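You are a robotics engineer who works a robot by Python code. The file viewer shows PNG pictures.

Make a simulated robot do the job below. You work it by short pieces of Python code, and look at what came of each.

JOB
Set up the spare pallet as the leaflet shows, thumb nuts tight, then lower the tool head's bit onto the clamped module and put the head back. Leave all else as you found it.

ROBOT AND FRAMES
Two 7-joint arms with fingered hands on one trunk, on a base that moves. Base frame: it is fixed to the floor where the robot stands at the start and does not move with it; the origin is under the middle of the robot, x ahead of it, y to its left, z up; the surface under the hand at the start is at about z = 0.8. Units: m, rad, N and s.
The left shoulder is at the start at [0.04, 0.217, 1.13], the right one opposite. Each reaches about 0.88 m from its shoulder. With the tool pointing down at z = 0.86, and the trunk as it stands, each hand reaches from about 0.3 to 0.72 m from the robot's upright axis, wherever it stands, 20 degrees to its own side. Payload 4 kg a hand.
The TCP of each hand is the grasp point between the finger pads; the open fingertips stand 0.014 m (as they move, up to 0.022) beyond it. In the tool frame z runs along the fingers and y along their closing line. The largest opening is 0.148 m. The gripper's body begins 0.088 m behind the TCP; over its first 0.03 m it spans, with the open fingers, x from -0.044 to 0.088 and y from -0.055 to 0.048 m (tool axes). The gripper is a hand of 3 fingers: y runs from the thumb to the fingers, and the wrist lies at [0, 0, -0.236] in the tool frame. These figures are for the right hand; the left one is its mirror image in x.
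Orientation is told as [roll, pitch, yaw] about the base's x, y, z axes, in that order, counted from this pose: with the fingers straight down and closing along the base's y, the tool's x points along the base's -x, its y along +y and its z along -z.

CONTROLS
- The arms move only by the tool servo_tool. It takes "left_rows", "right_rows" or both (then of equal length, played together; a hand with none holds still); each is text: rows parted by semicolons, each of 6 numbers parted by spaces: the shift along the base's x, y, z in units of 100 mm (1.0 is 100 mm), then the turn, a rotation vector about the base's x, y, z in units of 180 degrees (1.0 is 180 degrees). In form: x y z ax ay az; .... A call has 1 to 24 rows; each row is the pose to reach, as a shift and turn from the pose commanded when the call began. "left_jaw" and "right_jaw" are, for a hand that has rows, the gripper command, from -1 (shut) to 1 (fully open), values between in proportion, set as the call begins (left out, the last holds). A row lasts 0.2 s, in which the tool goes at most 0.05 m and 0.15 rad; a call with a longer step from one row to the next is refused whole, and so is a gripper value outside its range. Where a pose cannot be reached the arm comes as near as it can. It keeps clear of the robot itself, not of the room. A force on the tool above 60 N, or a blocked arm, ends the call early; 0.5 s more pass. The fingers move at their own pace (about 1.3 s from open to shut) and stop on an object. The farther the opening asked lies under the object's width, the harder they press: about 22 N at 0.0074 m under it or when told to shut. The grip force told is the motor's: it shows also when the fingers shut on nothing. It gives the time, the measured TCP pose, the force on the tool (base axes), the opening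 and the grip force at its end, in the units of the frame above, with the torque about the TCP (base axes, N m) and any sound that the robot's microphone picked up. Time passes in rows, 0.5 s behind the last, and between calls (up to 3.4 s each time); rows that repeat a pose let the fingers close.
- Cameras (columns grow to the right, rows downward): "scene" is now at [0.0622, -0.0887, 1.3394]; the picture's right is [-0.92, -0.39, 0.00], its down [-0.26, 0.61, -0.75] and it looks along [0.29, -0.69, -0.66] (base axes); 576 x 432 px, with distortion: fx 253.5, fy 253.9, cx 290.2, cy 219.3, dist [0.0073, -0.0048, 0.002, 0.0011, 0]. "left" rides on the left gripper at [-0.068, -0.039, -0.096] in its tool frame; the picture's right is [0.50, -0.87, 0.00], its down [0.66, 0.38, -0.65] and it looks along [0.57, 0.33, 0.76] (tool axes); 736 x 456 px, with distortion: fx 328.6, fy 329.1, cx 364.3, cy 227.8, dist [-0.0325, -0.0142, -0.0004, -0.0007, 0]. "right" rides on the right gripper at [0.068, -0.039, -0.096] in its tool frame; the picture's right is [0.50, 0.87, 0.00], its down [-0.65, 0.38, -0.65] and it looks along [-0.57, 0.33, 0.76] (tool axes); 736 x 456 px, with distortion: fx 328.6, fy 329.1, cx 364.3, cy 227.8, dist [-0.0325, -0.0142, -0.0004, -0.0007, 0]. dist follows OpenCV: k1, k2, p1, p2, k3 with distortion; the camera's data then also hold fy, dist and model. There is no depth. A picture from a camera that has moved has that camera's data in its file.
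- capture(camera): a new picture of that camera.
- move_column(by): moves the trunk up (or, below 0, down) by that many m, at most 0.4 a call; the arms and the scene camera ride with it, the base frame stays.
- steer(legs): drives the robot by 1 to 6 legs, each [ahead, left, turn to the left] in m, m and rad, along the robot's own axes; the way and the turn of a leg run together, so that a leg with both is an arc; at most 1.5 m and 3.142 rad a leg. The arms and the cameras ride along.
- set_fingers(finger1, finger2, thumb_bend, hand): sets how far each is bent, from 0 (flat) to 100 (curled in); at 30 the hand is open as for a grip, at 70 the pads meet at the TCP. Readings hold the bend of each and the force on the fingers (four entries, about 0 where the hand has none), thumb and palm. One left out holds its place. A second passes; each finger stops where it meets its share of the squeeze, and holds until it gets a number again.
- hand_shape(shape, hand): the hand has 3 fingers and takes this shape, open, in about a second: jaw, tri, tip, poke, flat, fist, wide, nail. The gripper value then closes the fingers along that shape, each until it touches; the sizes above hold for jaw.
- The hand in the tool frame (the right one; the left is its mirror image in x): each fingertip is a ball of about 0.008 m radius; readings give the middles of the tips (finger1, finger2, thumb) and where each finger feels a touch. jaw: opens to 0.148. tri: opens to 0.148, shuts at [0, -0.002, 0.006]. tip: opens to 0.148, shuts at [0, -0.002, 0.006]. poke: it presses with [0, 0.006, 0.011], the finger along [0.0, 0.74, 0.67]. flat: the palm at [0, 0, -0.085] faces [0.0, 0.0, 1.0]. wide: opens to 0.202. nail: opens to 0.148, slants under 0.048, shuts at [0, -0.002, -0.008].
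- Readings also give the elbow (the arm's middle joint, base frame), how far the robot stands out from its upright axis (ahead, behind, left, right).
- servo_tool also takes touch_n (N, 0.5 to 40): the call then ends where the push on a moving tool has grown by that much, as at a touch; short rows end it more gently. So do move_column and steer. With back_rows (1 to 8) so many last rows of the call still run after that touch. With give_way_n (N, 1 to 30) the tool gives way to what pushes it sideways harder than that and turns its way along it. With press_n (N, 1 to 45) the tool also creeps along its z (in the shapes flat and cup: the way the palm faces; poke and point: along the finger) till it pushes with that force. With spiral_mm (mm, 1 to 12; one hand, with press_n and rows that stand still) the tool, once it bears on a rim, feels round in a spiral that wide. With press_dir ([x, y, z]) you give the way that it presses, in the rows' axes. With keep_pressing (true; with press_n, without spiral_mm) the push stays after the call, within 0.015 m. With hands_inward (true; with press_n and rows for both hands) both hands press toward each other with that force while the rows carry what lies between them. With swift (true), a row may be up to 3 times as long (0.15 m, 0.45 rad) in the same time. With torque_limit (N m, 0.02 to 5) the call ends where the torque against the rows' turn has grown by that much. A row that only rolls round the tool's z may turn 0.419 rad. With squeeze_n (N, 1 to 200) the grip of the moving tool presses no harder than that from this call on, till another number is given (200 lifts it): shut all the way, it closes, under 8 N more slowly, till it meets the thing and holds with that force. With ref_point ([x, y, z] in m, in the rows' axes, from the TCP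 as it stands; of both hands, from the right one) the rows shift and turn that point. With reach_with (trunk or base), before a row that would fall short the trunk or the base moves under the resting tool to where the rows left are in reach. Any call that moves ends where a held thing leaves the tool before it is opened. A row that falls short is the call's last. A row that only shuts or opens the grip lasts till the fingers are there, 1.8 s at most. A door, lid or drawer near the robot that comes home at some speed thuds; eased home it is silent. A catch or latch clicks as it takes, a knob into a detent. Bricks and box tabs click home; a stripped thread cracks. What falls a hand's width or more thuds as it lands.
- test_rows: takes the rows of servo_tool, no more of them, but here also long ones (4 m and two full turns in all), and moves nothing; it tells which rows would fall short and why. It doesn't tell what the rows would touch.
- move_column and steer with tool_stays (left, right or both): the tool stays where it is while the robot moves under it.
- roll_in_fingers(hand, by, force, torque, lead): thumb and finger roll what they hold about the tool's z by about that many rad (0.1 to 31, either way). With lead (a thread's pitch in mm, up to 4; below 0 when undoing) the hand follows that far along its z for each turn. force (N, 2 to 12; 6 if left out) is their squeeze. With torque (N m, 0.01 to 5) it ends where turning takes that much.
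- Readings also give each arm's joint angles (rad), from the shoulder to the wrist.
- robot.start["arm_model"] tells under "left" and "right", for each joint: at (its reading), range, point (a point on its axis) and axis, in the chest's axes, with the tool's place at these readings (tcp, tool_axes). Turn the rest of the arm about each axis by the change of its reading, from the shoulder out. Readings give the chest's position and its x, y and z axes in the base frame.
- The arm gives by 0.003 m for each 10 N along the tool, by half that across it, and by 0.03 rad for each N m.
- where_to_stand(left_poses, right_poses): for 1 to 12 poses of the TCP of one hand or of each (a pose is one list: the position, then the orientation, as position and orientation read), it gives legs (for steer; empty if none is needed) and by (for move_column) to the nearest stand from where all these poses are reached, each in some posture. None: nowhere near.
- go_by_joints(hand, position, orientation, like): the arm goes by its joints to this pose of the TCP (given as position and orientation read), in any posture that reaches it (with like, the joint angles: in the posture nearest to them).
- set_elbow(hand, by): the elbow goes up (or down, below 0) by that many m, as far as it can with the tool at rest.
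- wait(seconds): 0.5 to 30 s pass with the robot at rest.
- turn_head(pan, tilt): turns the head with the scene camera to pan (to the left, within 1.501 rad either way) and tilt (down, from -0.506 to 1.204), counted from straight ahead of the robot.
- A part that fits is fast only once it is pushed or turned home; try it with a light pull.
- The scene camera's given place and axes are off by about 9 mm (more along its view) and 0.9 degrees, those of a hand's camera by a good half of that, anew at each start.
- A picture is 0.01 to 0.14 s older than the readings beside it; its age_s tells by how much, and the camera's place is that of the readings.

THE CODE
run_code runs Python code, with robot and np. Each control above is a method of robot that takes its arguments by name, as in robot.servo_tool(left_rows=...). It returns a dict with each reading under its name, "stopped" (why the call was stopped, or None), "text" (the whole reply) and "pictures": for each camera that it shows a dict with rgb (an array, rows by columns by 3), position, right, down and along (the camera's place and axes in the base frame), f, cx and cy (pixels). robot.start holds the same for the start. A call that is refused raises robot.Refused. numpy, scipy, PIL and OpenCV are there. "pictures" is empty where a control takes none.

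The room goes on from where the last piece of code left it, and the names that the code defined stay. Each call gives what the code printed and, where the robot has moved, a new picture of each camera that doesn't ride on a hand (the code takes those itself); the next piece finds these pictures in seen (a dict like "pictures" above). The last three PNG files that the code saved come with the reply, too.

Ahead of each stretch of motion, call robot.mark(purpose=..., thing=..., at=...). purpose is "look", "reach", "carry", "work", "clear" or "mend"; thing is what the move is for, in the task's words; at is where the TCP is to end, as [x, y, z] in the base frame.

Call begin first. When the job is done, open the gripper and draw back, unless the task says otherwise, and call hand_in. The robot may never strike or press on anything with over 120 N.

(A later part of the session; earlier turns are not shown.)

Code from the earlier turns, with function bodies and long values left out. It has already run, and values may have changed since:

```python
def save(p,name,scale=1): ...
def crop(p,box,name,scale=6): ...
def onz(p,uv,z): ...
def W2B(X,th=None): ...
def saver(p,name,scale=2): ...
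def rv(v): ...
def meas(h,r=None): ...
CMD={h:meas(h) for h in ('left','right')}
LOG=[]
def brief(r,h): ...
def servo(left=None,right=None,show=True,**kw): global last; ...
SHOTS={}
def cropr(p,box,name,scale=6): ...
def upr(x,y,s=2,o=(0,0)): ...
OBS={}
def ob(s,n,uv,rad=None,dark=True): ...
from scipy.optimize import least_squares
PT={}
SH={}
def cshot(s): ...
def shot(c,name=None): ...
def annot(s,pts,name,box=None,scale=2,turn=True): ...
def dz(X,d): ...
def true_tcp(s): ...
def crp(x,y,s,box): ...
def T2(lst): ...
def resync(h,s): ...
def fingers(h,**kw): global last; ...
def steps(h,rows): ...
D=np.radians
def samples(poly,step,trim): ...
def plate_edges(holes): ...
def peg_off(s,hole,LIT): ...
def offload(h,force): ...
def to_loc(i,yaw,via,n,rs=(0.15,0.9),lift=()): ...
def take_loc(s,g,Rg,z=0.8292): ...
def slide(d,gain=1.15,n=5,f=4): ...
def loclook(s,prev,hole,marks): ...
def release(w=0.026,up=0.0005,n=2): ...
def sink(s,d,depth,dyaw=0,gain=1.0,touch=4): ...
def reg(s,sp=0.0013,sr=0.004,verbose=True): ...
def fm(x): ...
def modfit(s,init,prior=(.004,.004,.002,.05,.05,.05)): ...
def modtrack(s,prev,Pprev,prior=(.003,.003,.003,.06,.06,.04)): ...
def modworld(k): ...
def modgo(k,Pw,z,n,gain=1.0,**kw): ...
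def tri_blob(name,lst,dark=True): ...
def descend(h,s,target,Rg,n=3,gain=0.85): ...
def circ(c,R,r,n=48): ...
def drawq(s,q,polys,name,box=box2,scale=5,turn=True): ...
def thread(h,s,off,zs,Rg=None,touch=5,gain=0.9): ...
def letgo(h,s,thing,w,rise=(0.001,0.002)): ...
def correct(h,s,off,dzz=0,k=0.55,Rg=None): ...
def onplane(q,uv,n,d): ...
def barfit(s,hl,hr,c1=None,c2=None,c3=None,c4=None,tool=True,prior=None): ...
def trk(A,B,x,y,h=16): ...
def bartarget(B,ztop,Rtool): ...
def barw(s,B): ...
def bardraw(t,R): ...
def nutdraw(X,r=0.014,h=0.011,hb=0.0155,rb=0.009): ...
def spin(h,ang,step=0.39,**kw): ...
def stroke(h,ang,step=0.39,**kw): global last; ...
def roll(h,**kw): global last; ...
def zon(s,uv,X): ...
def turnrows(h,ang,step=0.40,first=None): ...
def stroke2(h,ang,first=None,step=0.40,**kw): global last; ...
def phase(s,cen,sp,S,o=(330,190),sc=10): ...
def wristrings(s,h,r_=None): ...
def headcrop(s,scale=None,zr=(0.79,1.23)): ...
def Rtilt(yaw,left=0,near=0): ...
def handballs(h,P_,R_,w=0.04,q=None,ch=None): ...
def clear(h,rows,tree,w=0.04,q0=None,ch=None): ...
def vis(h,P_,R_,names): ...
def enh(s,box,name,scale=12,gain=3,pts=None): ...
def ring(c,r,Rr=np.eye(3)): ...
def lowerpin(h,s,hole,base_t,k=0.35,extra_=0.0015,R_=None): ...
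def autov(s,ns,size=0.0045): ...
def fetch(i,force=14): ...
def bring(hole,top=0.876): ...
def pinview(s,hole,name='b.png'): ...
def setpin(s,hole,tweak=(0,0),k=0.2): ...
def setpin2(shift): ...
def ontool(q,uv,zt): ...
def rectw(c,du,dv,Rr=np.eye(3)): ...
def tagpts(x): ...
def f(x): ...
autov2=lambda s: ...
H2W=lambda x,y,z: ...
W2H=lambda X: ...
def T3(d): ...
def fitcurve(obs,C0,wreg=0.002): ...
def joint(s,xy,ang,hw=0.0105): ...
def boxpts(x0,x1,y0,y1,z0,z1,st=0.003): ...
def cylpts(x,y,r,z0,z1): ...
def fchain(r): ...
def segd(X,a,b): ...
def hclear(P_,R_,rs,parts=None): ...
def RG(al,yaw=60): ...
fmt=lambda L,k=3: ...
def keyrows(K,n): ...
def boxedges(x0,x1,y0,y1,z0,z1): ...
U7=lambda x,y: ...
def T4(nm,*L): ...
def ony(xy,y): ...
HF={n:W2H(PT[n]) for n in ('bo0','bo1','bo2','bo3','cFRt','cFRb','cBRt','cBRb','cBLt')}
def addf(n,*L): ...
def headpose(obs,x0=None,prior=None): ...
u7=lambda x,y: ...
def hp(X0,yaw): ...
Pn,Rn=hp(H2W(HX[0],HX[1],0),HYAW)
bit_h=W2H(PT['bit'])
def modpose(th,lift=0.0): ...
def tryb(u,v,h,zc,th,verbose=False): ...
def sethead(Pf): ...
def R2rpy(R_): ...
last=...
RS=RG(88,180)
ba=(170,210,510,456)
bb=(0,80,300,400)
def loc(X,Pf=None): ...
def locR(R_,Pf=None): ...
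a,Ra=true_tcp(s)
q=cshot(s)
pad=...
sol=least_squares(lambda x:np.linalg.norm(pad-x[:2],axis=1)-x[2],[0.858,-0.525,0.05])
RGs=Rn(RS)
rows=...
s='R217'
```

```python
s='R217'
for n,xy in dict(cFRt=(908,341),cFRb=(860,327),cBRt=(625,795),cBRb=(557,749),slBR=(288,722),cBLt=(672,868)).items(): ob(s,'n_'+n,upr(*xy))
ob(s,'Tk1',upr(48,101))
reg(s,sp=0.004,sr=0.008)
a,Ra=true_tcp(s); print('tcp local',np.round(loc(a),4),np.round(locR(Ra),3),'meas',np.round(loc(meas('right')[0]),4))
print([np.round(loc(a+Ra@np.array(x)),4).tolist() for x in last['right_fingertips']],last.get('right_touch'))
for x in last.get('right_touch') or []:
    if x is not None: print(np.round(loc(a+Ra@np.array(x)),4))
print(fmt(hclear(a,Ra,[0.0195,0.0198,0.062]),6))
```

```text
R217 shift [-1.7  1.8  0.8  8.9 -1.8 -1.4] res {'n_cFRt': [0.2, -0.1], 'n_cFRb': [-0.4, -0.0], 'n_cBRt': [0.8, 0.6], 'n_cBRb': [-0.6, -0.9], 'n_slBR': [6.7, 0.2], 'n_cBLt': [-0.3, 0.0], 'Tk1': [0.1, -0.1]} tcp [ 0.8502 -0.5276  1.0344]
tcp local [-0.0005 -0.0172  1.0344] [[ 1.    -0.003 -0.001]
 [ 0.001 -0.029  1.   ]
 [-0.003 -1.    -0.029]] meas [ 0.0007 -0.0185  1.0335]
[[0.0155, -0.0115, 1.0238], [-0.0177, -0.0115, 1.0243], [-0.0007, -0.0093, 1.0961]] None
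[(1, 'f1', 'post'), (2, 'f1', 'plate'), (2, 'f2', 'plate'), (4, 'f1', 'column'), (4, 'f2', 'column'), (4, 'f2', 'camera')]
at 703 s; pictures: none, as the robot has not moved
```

```python
c,Rr=CMD['right']
r=servo(right=[(dz(c,0.0022),Rr)],show=False); print(brief(r,'right'))
r=fingers('right',finger1=69,finger2=69,thumb_bend=57)
r=robot.wait(seconds=1.0); last=r; LOG.append(r); print(brief(r,'right'),'\n',r['right_fingertips'],r.get('right_touch'),r['right_bend'])
s='R218'; shot('right',s); SH[s]=SH['R217'].copy()
annot(s,{**{n:Pn(*h) for n,h in HF.items()},**{n:PT[n] for n in ('RbR','Tk1')}},'a.png')
shot('scene','S218'); crop(SHOTS['S218']['rgb'],(345,105,455,205),'b.png',9)
```

```text
right B=[ 0.8514 -0.5291  1.0356] rpy=[-1.531 -0.003 -2.952] F=[-0.4  0.1 -0.3] M=[-0.    0.01 -0.01] w=0.0583 g=0.0 ff=[0.2, 0.1, 0.1, 0.1, 0.0, 0.1] q=[ 1.14  1.02 -0.99  1.07 -0.8   1.54 -1.94]
right B=[ 0.8518 -0.5289  1.0368] rpy=[-1.533 -0.003 -2.952] F=[ 1.1 -1.6  0.4] M=[ 0.17 -0.01  0.03] w=0.0384 g=16.0 ff=[7.4, 8.3, 0.0, 0.1, 16.2, 0.0] q=[ 1.14  1.02 -0.99  1.07 -0.8   1.54 -1.94] 
   [[0.0107, 0.008, 0.0091], [-0.0107, 0.0077, 0.0091], [0.0002, -0.0448, 0.0078]] [[0.0108, 0.0019, 0.0083], [-0.0113, 0.0023, 0.0089], [0.0003, -0.04, 0.0087]] [66.0, 66.0, 53.0] None 
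right B=[ 0.8517 -0.5286  1.0368] rpy=[-1.535 -0.003 -2.95 ] F=[ 0.1 -1.7  0.2] M=[ 0.14  0.04 -0.05] w=0.0384 g=16.1 ff=[7.4, 8.4, 0.0, 0.1, 16.1, 0.0] q=[ 1.14  1.02 -0.99  1.07 -0.8   1.54 -1.94] 
 [[0.0107, 0.008, 0.0091], [-0.011, 0.007, 0.0086], [0.0002, -0.0448, 0.0078]] [[0.011, 0.0026, 0.008], [-0.0122, 0.0022, 0.0083], [0.0002, -0.04, 0.008]] [66.0, 66.0, 53.0]
at 706 s; pictures: scene, a.png, b.png
```

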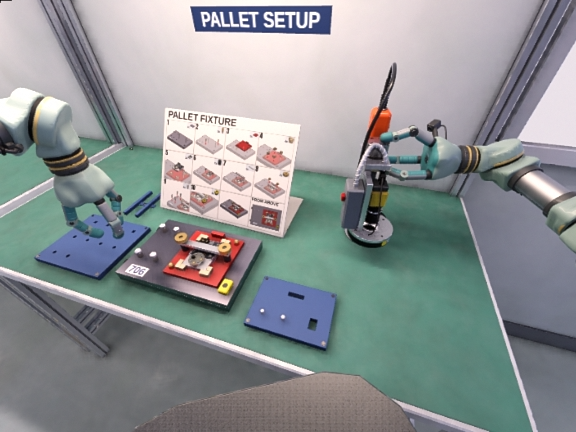

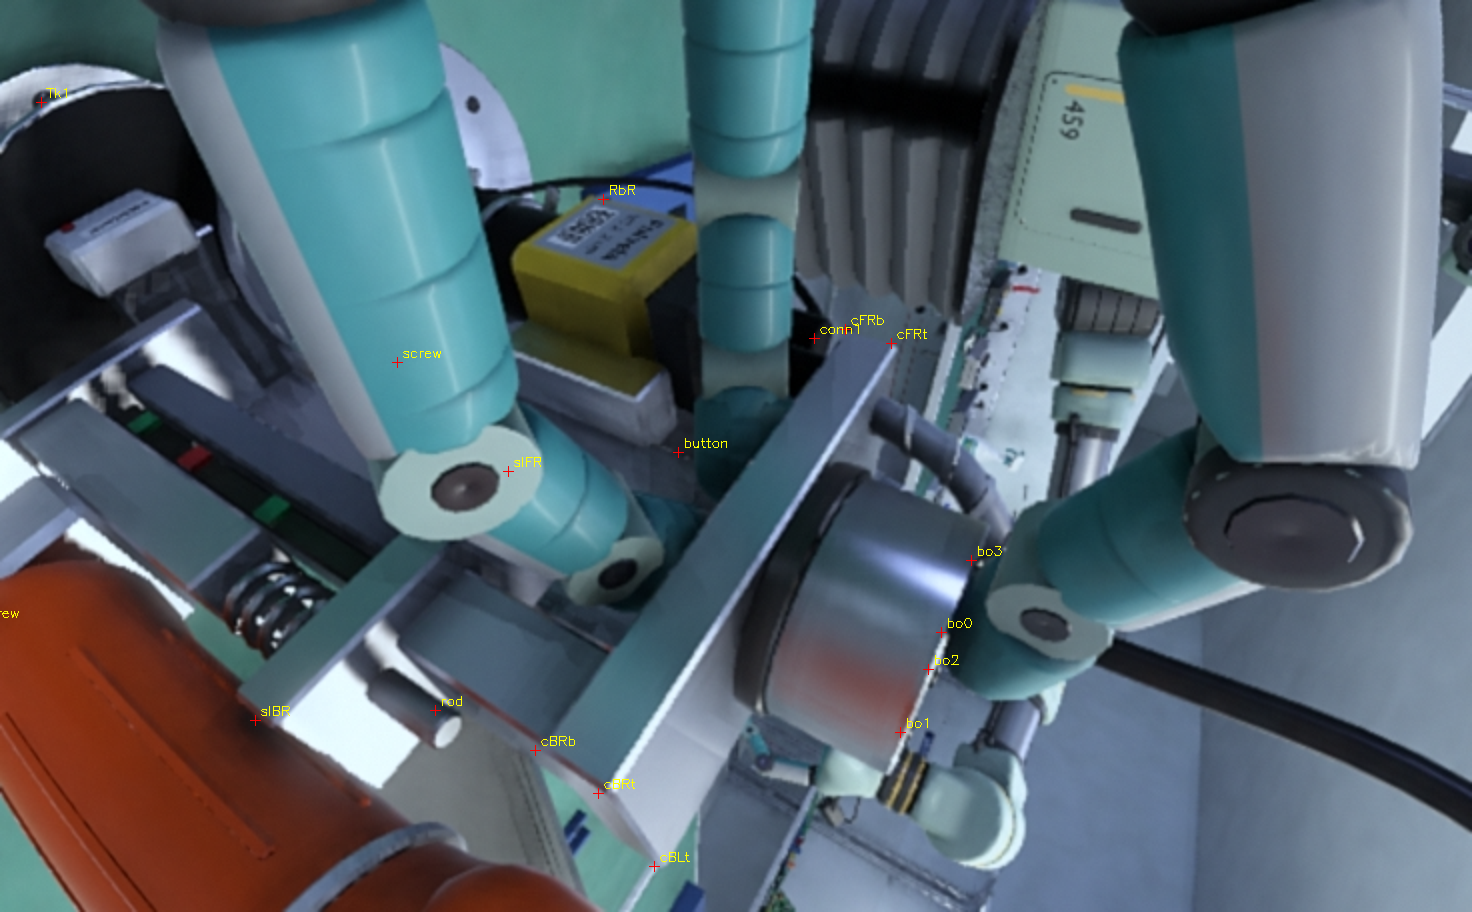

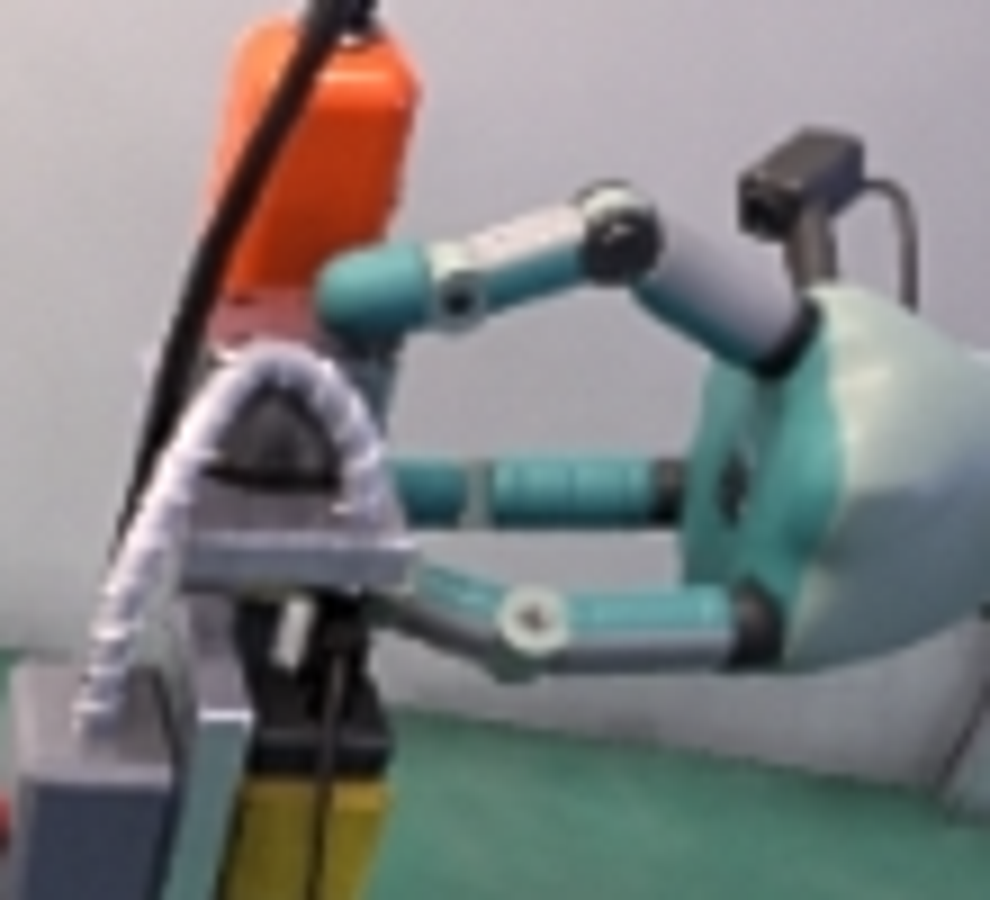

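```python
s='R218'
for n,xy in dict(cFRt=(896,346),cFRb=(848,331),cBRt=(604,797),cBRb=(537,751),cBLt=(657,868)).items(): ob(s,'n_'+n,upr(*xy))
reg(s,sp=0.004,sr=0.008); GT=true_tcp(s); GM=meas('right')
robot.mark(purpose='carry',thing='tool head',at=list(map(float,modpose(D(40))[0](0,-0.017,1.037))))
c,Rr=CMD['right']; GC=(c.copy(),Rr.copy())
r=servo(right=[(dz(c,z),Rr) for z in (0.001,0.003,0.006,0.009,0.012)])
print(r['right_fingertips'],r.get('right_touch'),r['right_bend'])
s='R219'; shot('right',s); saver(SHOTS[s],'a.png',2)
shot('scene','S219'); crop(SHOTS['S219']['rgb'],(330,55,480,255),'b.png',5)
shot('left','L219'); cropr(SHOTS['L219'],(0,0,140,130),'c.png',8)
```

```text
R218 shift [-1.7  1.6 -0.   8.6 -4.4  1.3] res {'n_cFRt': [0.4, 0.2], 'n_cFRb': [-0.5, -0.0], 'n_cBRt': [0.9, 0.7], 'n_cBRb': [-0.9, -0.7], 'n_cBLt': [-0.0, -0.2]} tcp [ 0.849  -0.5287  1.0366]
right B=[ 0.8534 -0.5264  1.0433] rpy=[-1.52  -0.001 -2.948] F=[ -0.6   1.4 -16.9] M=[-0.18 -0.17  0.01] w=0.0382 g=17.0 ff=[13.8, 12.2, 0.0, 0.0, 8.3, 0.0] q=[ 1.16  1.03 -0.99  1.09 -0.82  1.53 -1.92]
  t=707.1 stopped=None right joints allow a turn about the tool's z of: [5.411, -1.222]
[[0.0101, 0.0121, 0.0087], [-0.0119, 0.0123, 0.0081], [0.0005, -0.04, 0.0081]] [[0.0107, 0.0073, 0.0092], [-0.012, 0.0066, 0.0083], [-0.0005, -0.0351, 0.0081]] [65.0, 65.0, 55.0]
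at 707 s; pictures: scene, a.png, b.png, c.png
```

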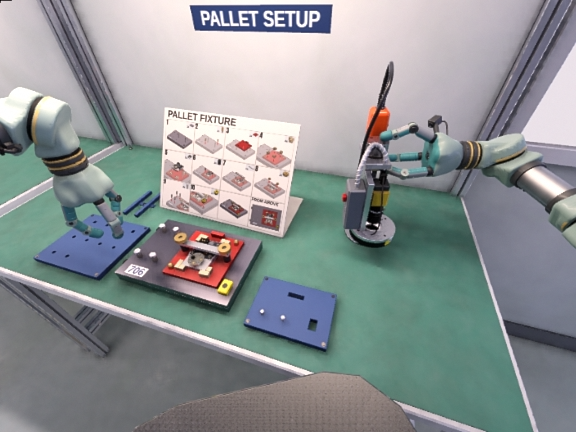

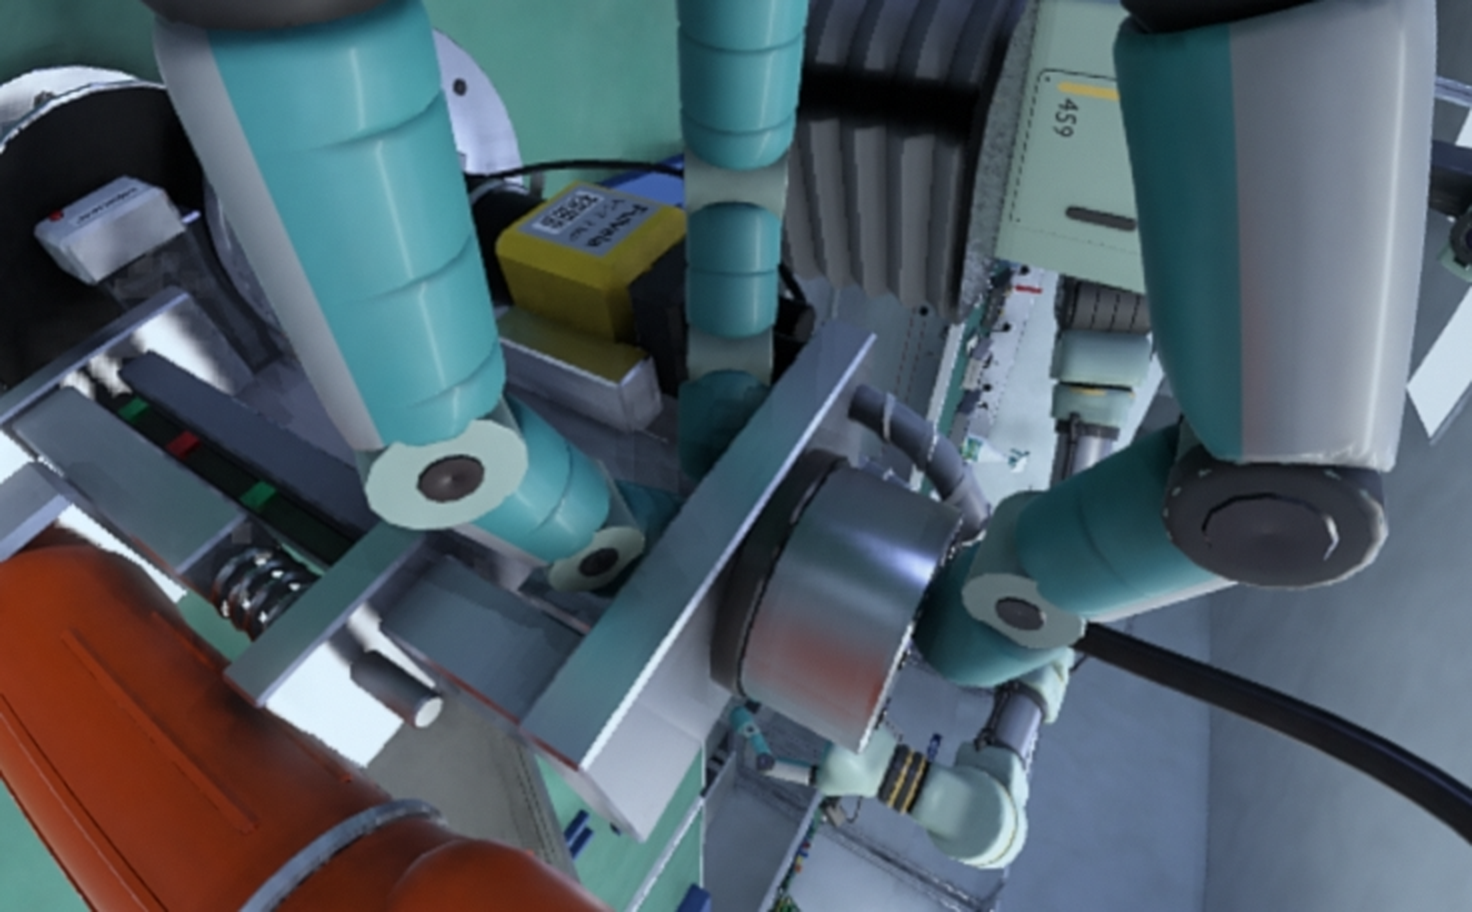

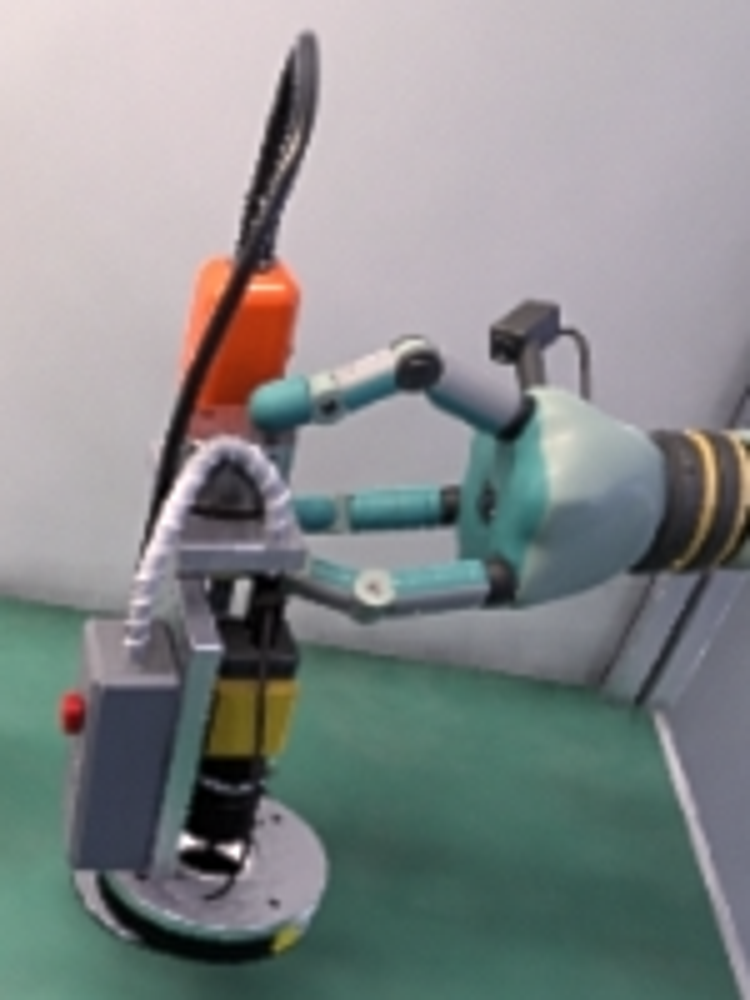

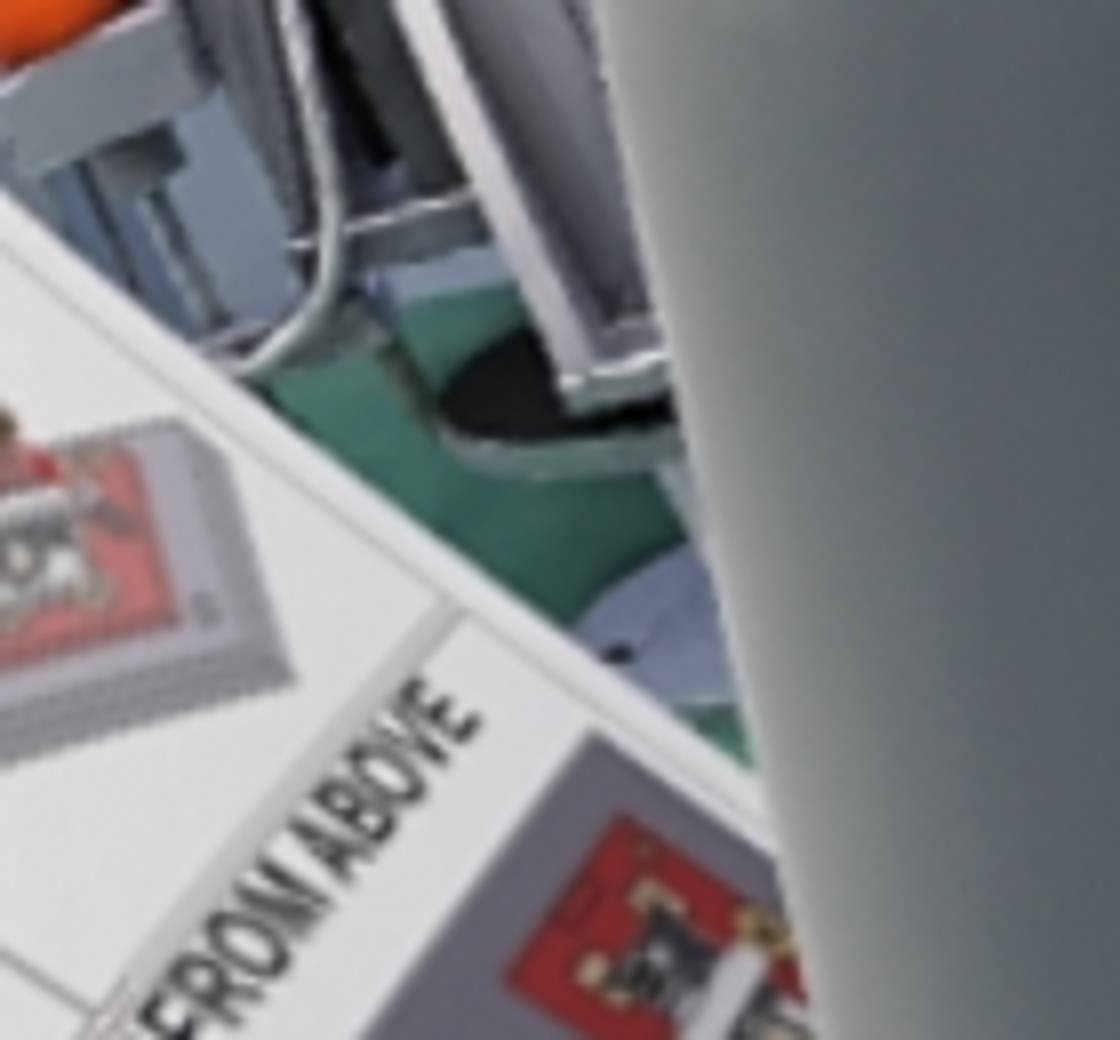

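```python
c,Rr=CMD['right']
r=servo(right=[(dz(c,z),Rr) for z in (0.002,0.005,0.008,0.010,0.010,0.010)])
print(r['right_fingertips'],r.get('right_touch'),r['right_bend'],r.get('right_mean force'))
s='R220'; shot('right',s); saver(SHOTS[s],'a.png',2)
shot('scene','S220'); crop(SHOTS['S220']['rgb'],(330,55,480,255),'b.png',5)
shot('left','L220'); cropr(SHOTS['L220'],(0,0,140,130),'c.png',8)
```

```text
right B=[ 0.8506 -0.5302  1.0592] rpy=[-1.52  -0.003 -2.95 ] F=[  0.1  -0.1 -18.6] M=[-0.29 -0.06  0.01] w=0.0385 g=17.6 ff=[14.1, 12.5, 0.0, 0.1, 7.8, 0.0] q=[ 1.18  1.04 -0.98  1.11 -0.82  1.53 -1.88]
  t=709.1 stopped=None right joints allow a turn about the tool's z of: [5.411, -1.222]
[[0.009, 0.0128, 0.0096], [-0.0111, 0.013, 0.0082], [-0.0006, -0.0384, 0.0079]] [[0.0084, 0.0085, 0.0096], [-0.0117, 0.0083, 0.0079], [-0.0001, -0.0344, 0.0081]] [65.0, 64.0, 55.0] [0.07, -0.15, -18.65]
at 709 s; pictures: scene, a.png, b.png, c.png
```

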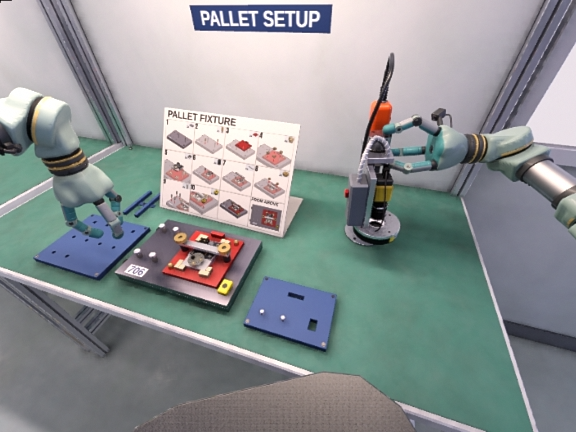

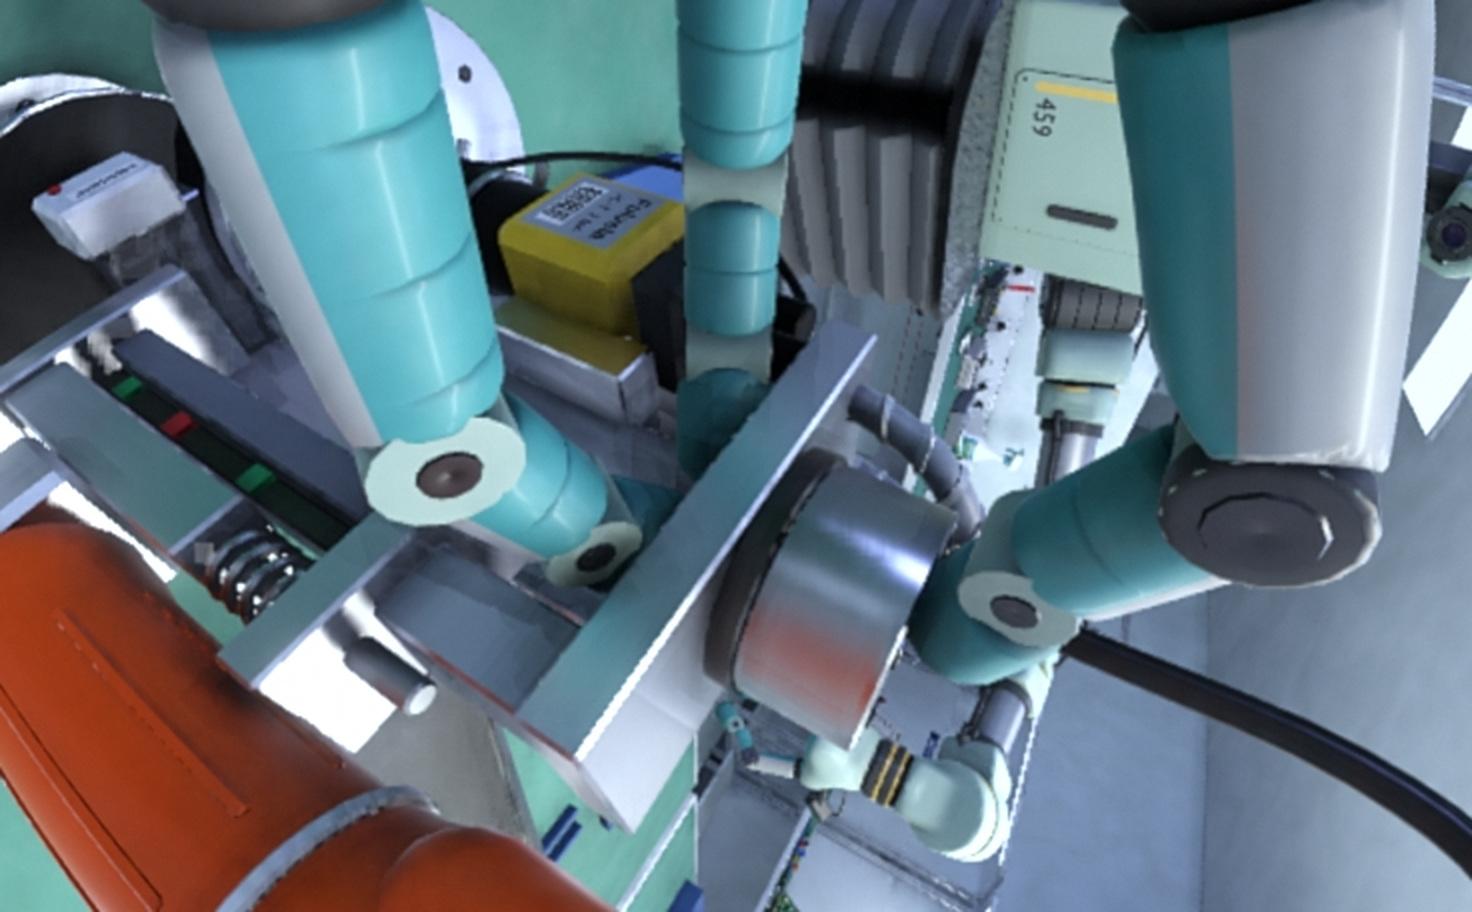

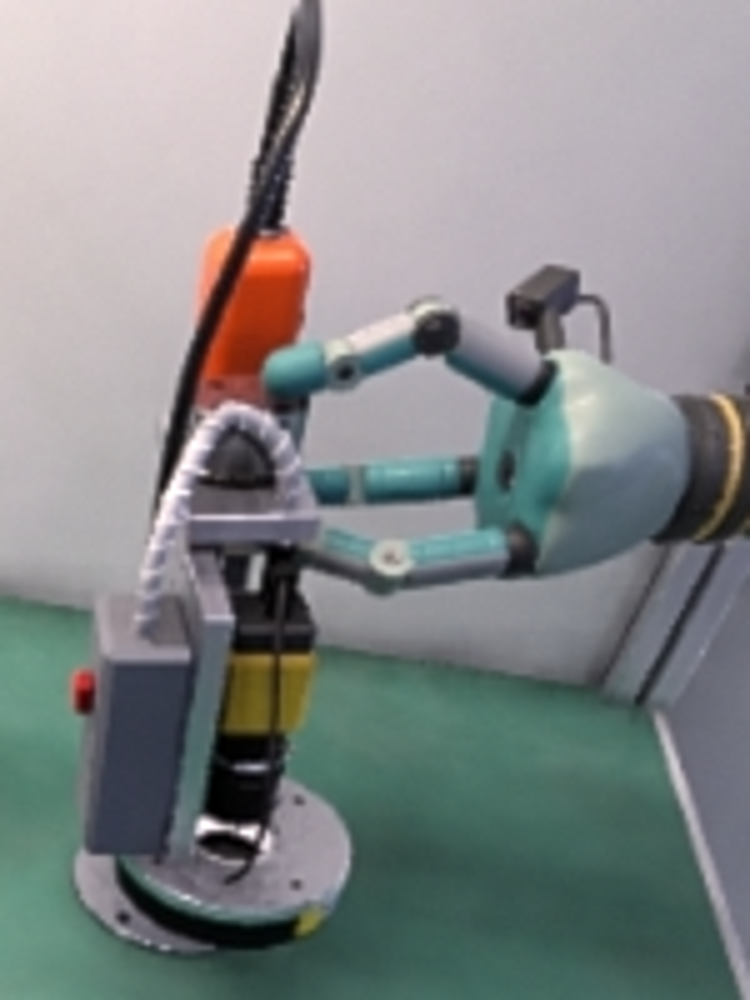

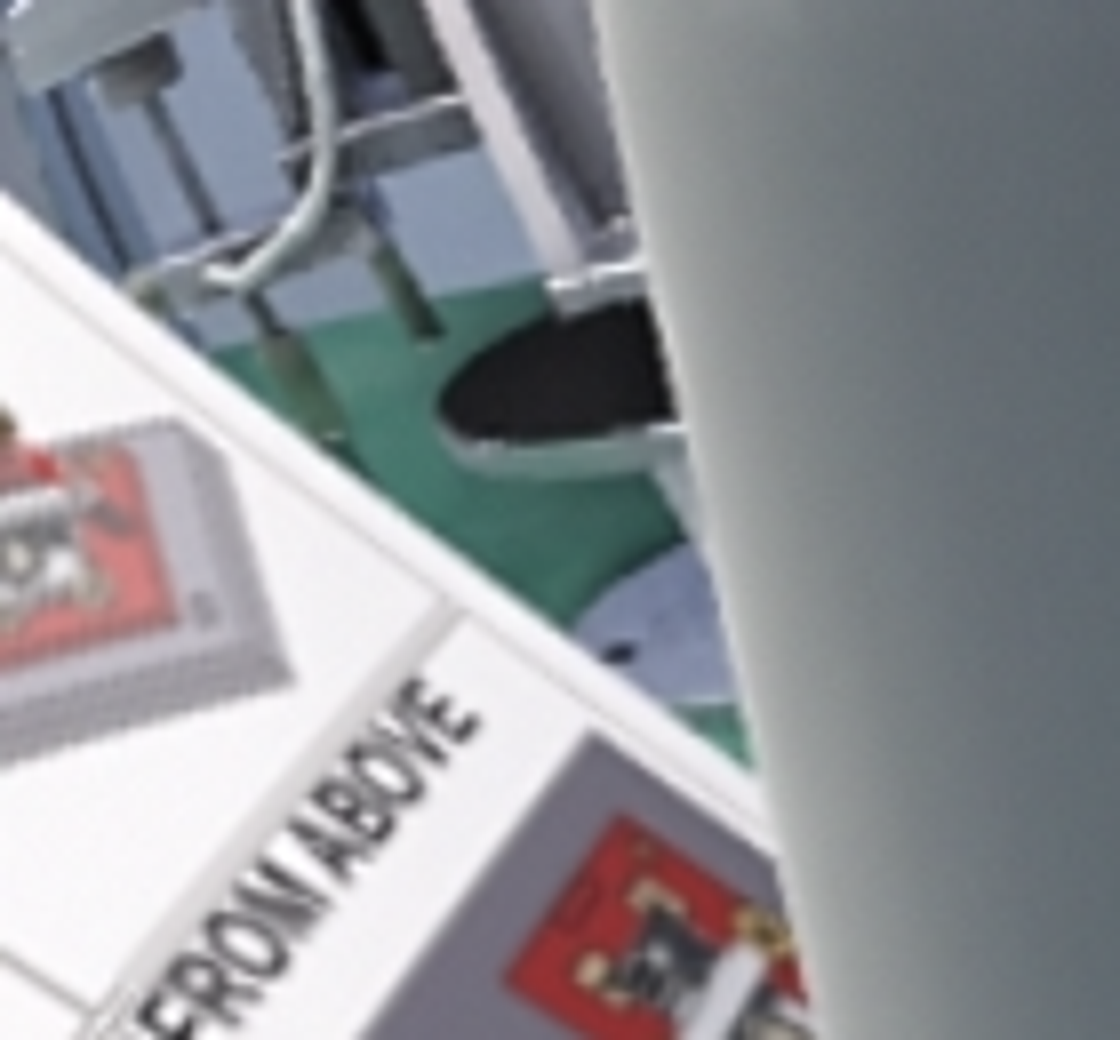

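```python
saver(SHOTS['R220'],'a.png',2); save(SHOTS['S220'],'b.png',2.5); saver(SHOTS['L220'],'c.png',2)
print(brief(last,'right')); print(brief(last,'left'))
print([k for k in SHOTS.keys()][-20:])
```

```text
right B=[ 0.8506 -0.5302  1.0592] rpy=[-1.52  -0.003 -2.95 ] F=[  0.1  -0.1 -18.6] M=[-0.29 -0.06  0.01] w=0.0385 g=17.6 ff=[14.1, 12.5, 0.0, 0.1, 7.8, 0.0] q=[ 1.18  1.04 -0.98  1.11 -0.82  1.53 -1.88]
left B=[0.574  0.0205 0.927 ] rpy=[0.009 0.006 1.808] F=[-0.3  0.3 -0.3] M=[-0.01  0.01  0.  ] w=0.0296 g=0.0 ff=[0.0, 0.1, 0.0, 0.0, 0.0, 0.0] q=[ 1.83  0.6  -1.92  1.16 -1.85  1.79 -0.31]
['R213', 'S213', 'L213', 'R214', 'S214', 'L214', 'R215', 'S215', 'R216', 'S216', 'R217', 'S217', 'R218', 'S218', 'R219', 'S219', 'L219', 'R220', 'S220', 'L220']
at 709 s; pictures: a.png, b.png, c.png
```

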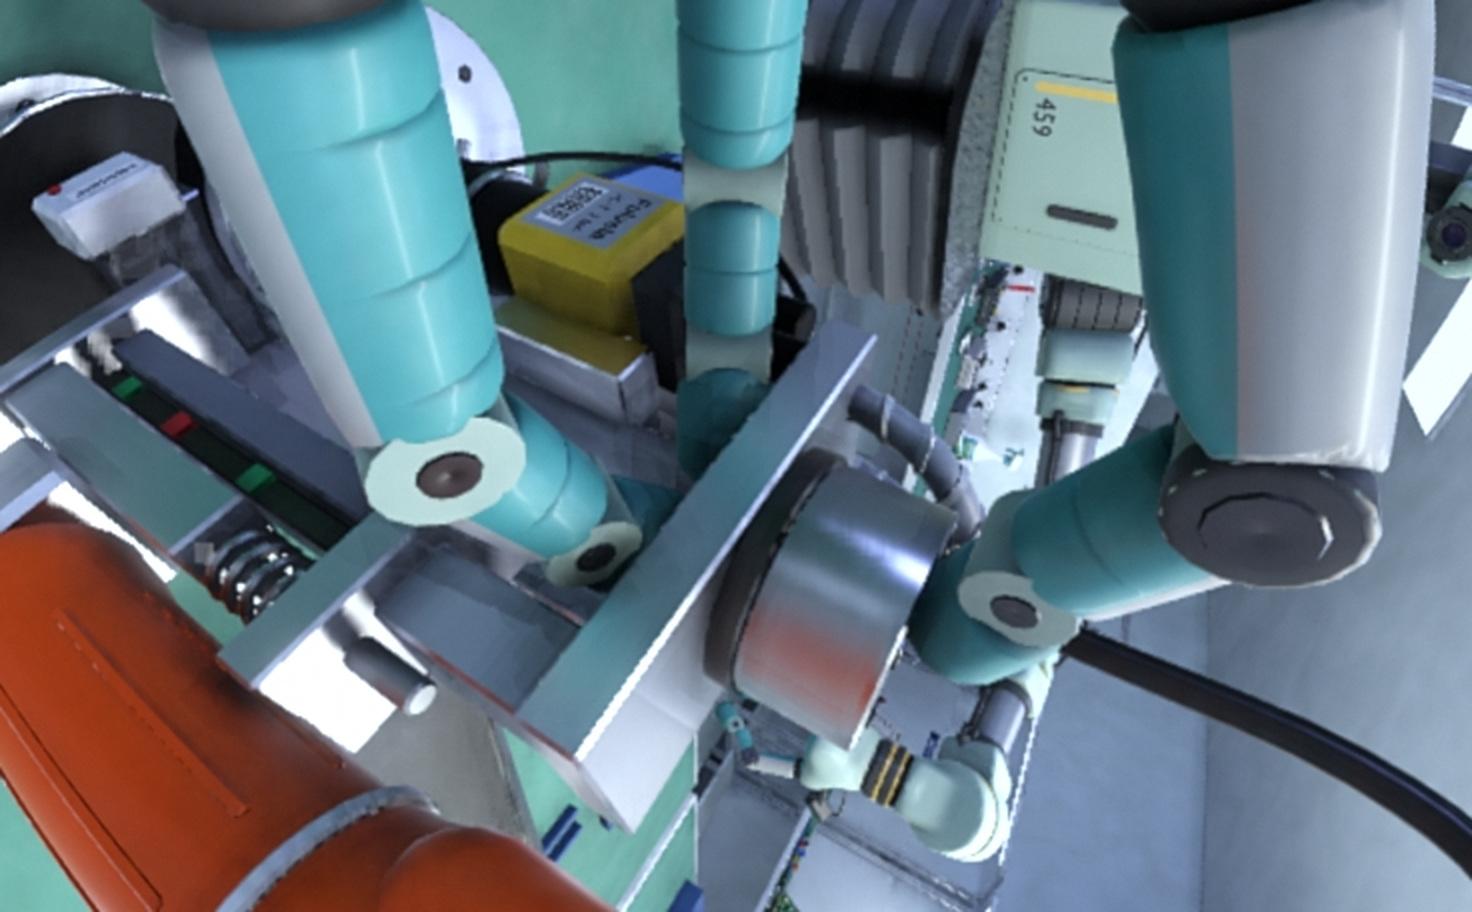

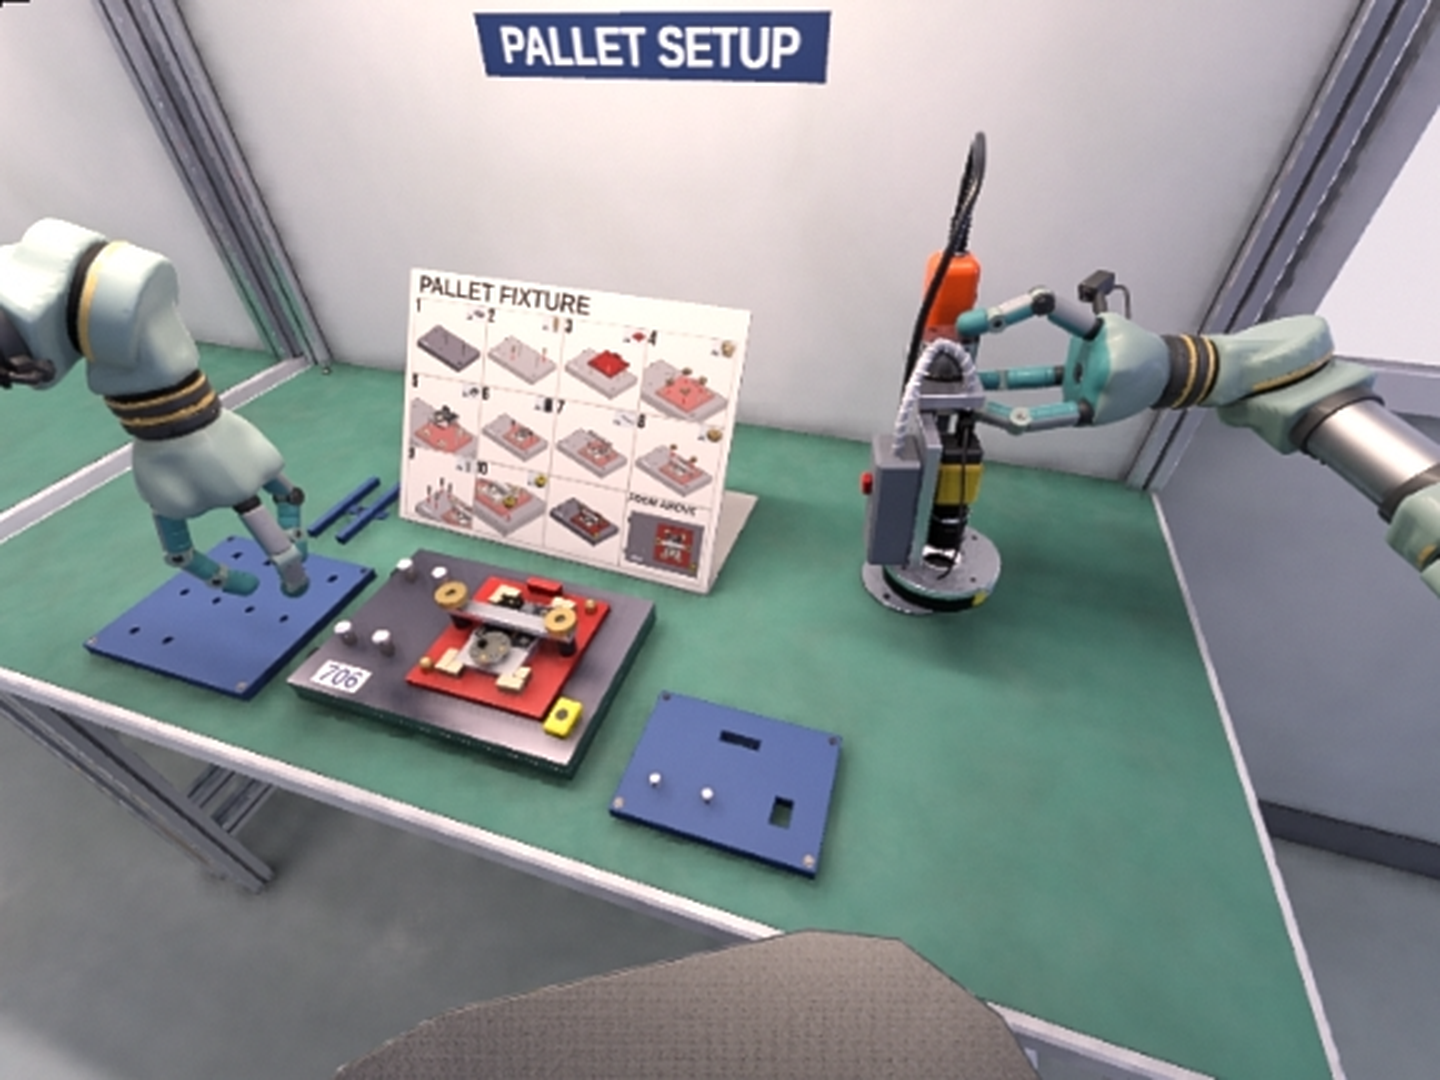

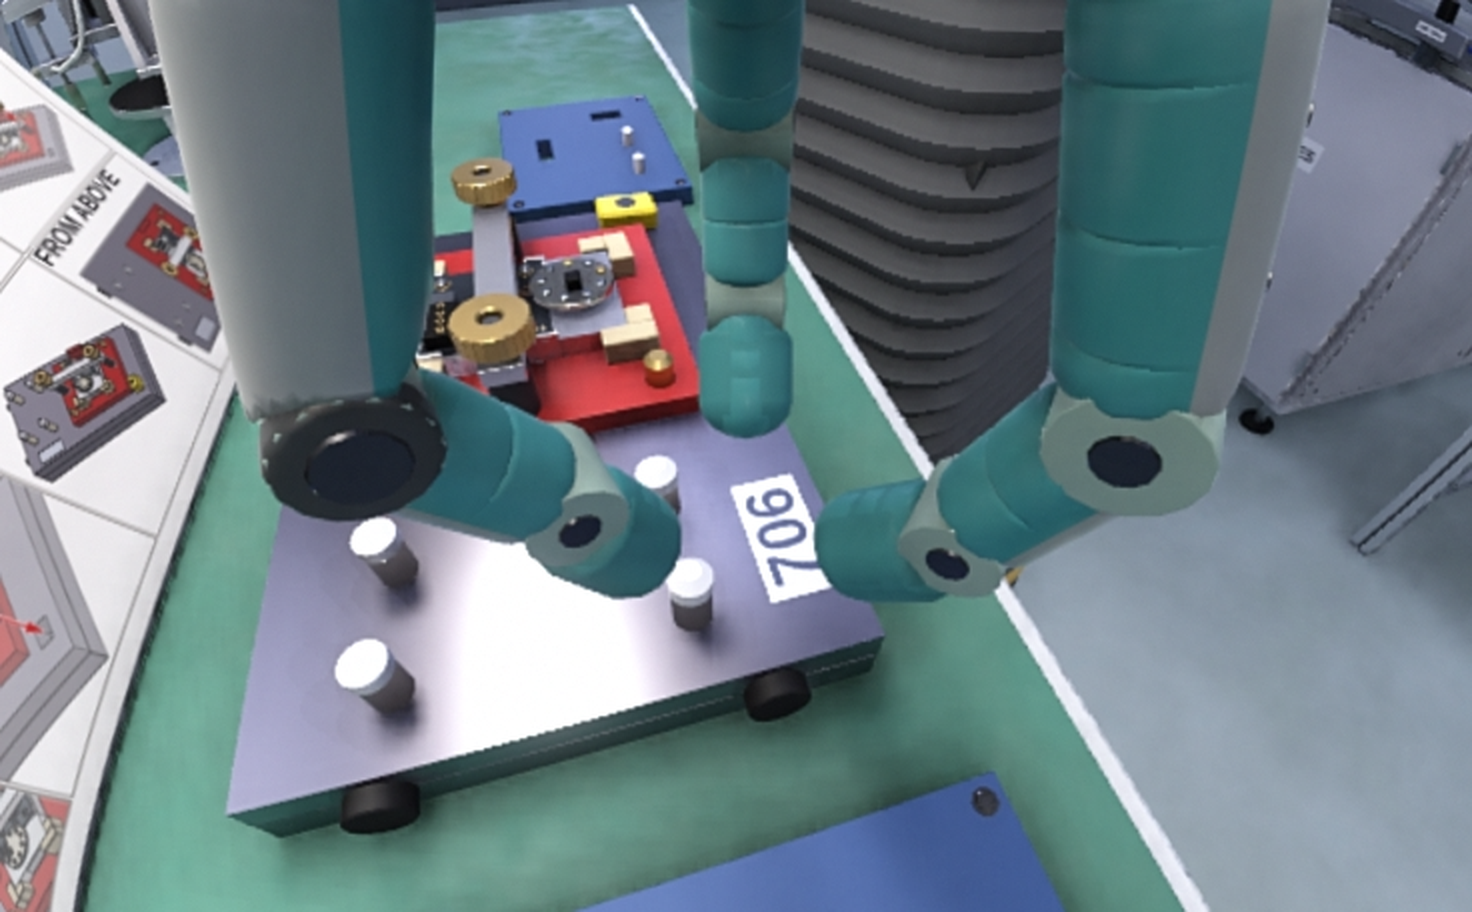

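```python
print(SH.get('R218'),SH.get('R220'),SH.get('S220'),SH.get('S214'),SH.get('S213'))
print({k:v for k,v in OBS.items() if k[0] in ('R218','S214','S213','S218')})
SH['R220']=SH['R218'].copy()
pts={n:dz(Pn(*h),0.017) for n,h in HF.items()}
pts['bit']=dz(Pn(*bit_h),0.017)
for k in ('Tk1','Tk2','Tk3'): pts[k]=PT[k]
annot('R220',pts,'a.png',scale=2)
if 'S220' not in SH: SH['S220']=SH['S214'].copy()
annot('S220',pts,'b.png',box=(320,40,460,260),scale=6,turn=False)
annot('S218',{n:Pn(*h) for n,h in HF.items()},'c.png',box=(320,40,460,260),scale=6,turn=False)
```

```text
[-0.0017  0.0016 -0.      0.0086 -0.0044  0.0013] None None [ 0.0023  0.0011 -0.0017 -0.0028  0.0052  0.0032] [ 0.0023  0.0011 -0.0017 -0.0028  0.0052  0.0032]
{('R218', 'n_cFRt'): array([287.25, 282.25]), ('R218', 'n_cFRb'): array([311.25, 289.75]), ('R218', 'n_cBRt'): array([433.25,  56.75]), ('R218', 'n_cBRb'): array([466.75,  79.75]), ('R218', 'n_cBLt'): array([406.75,  21.25])}
at 709 s; pictures: a.png, b.png, c.png
```

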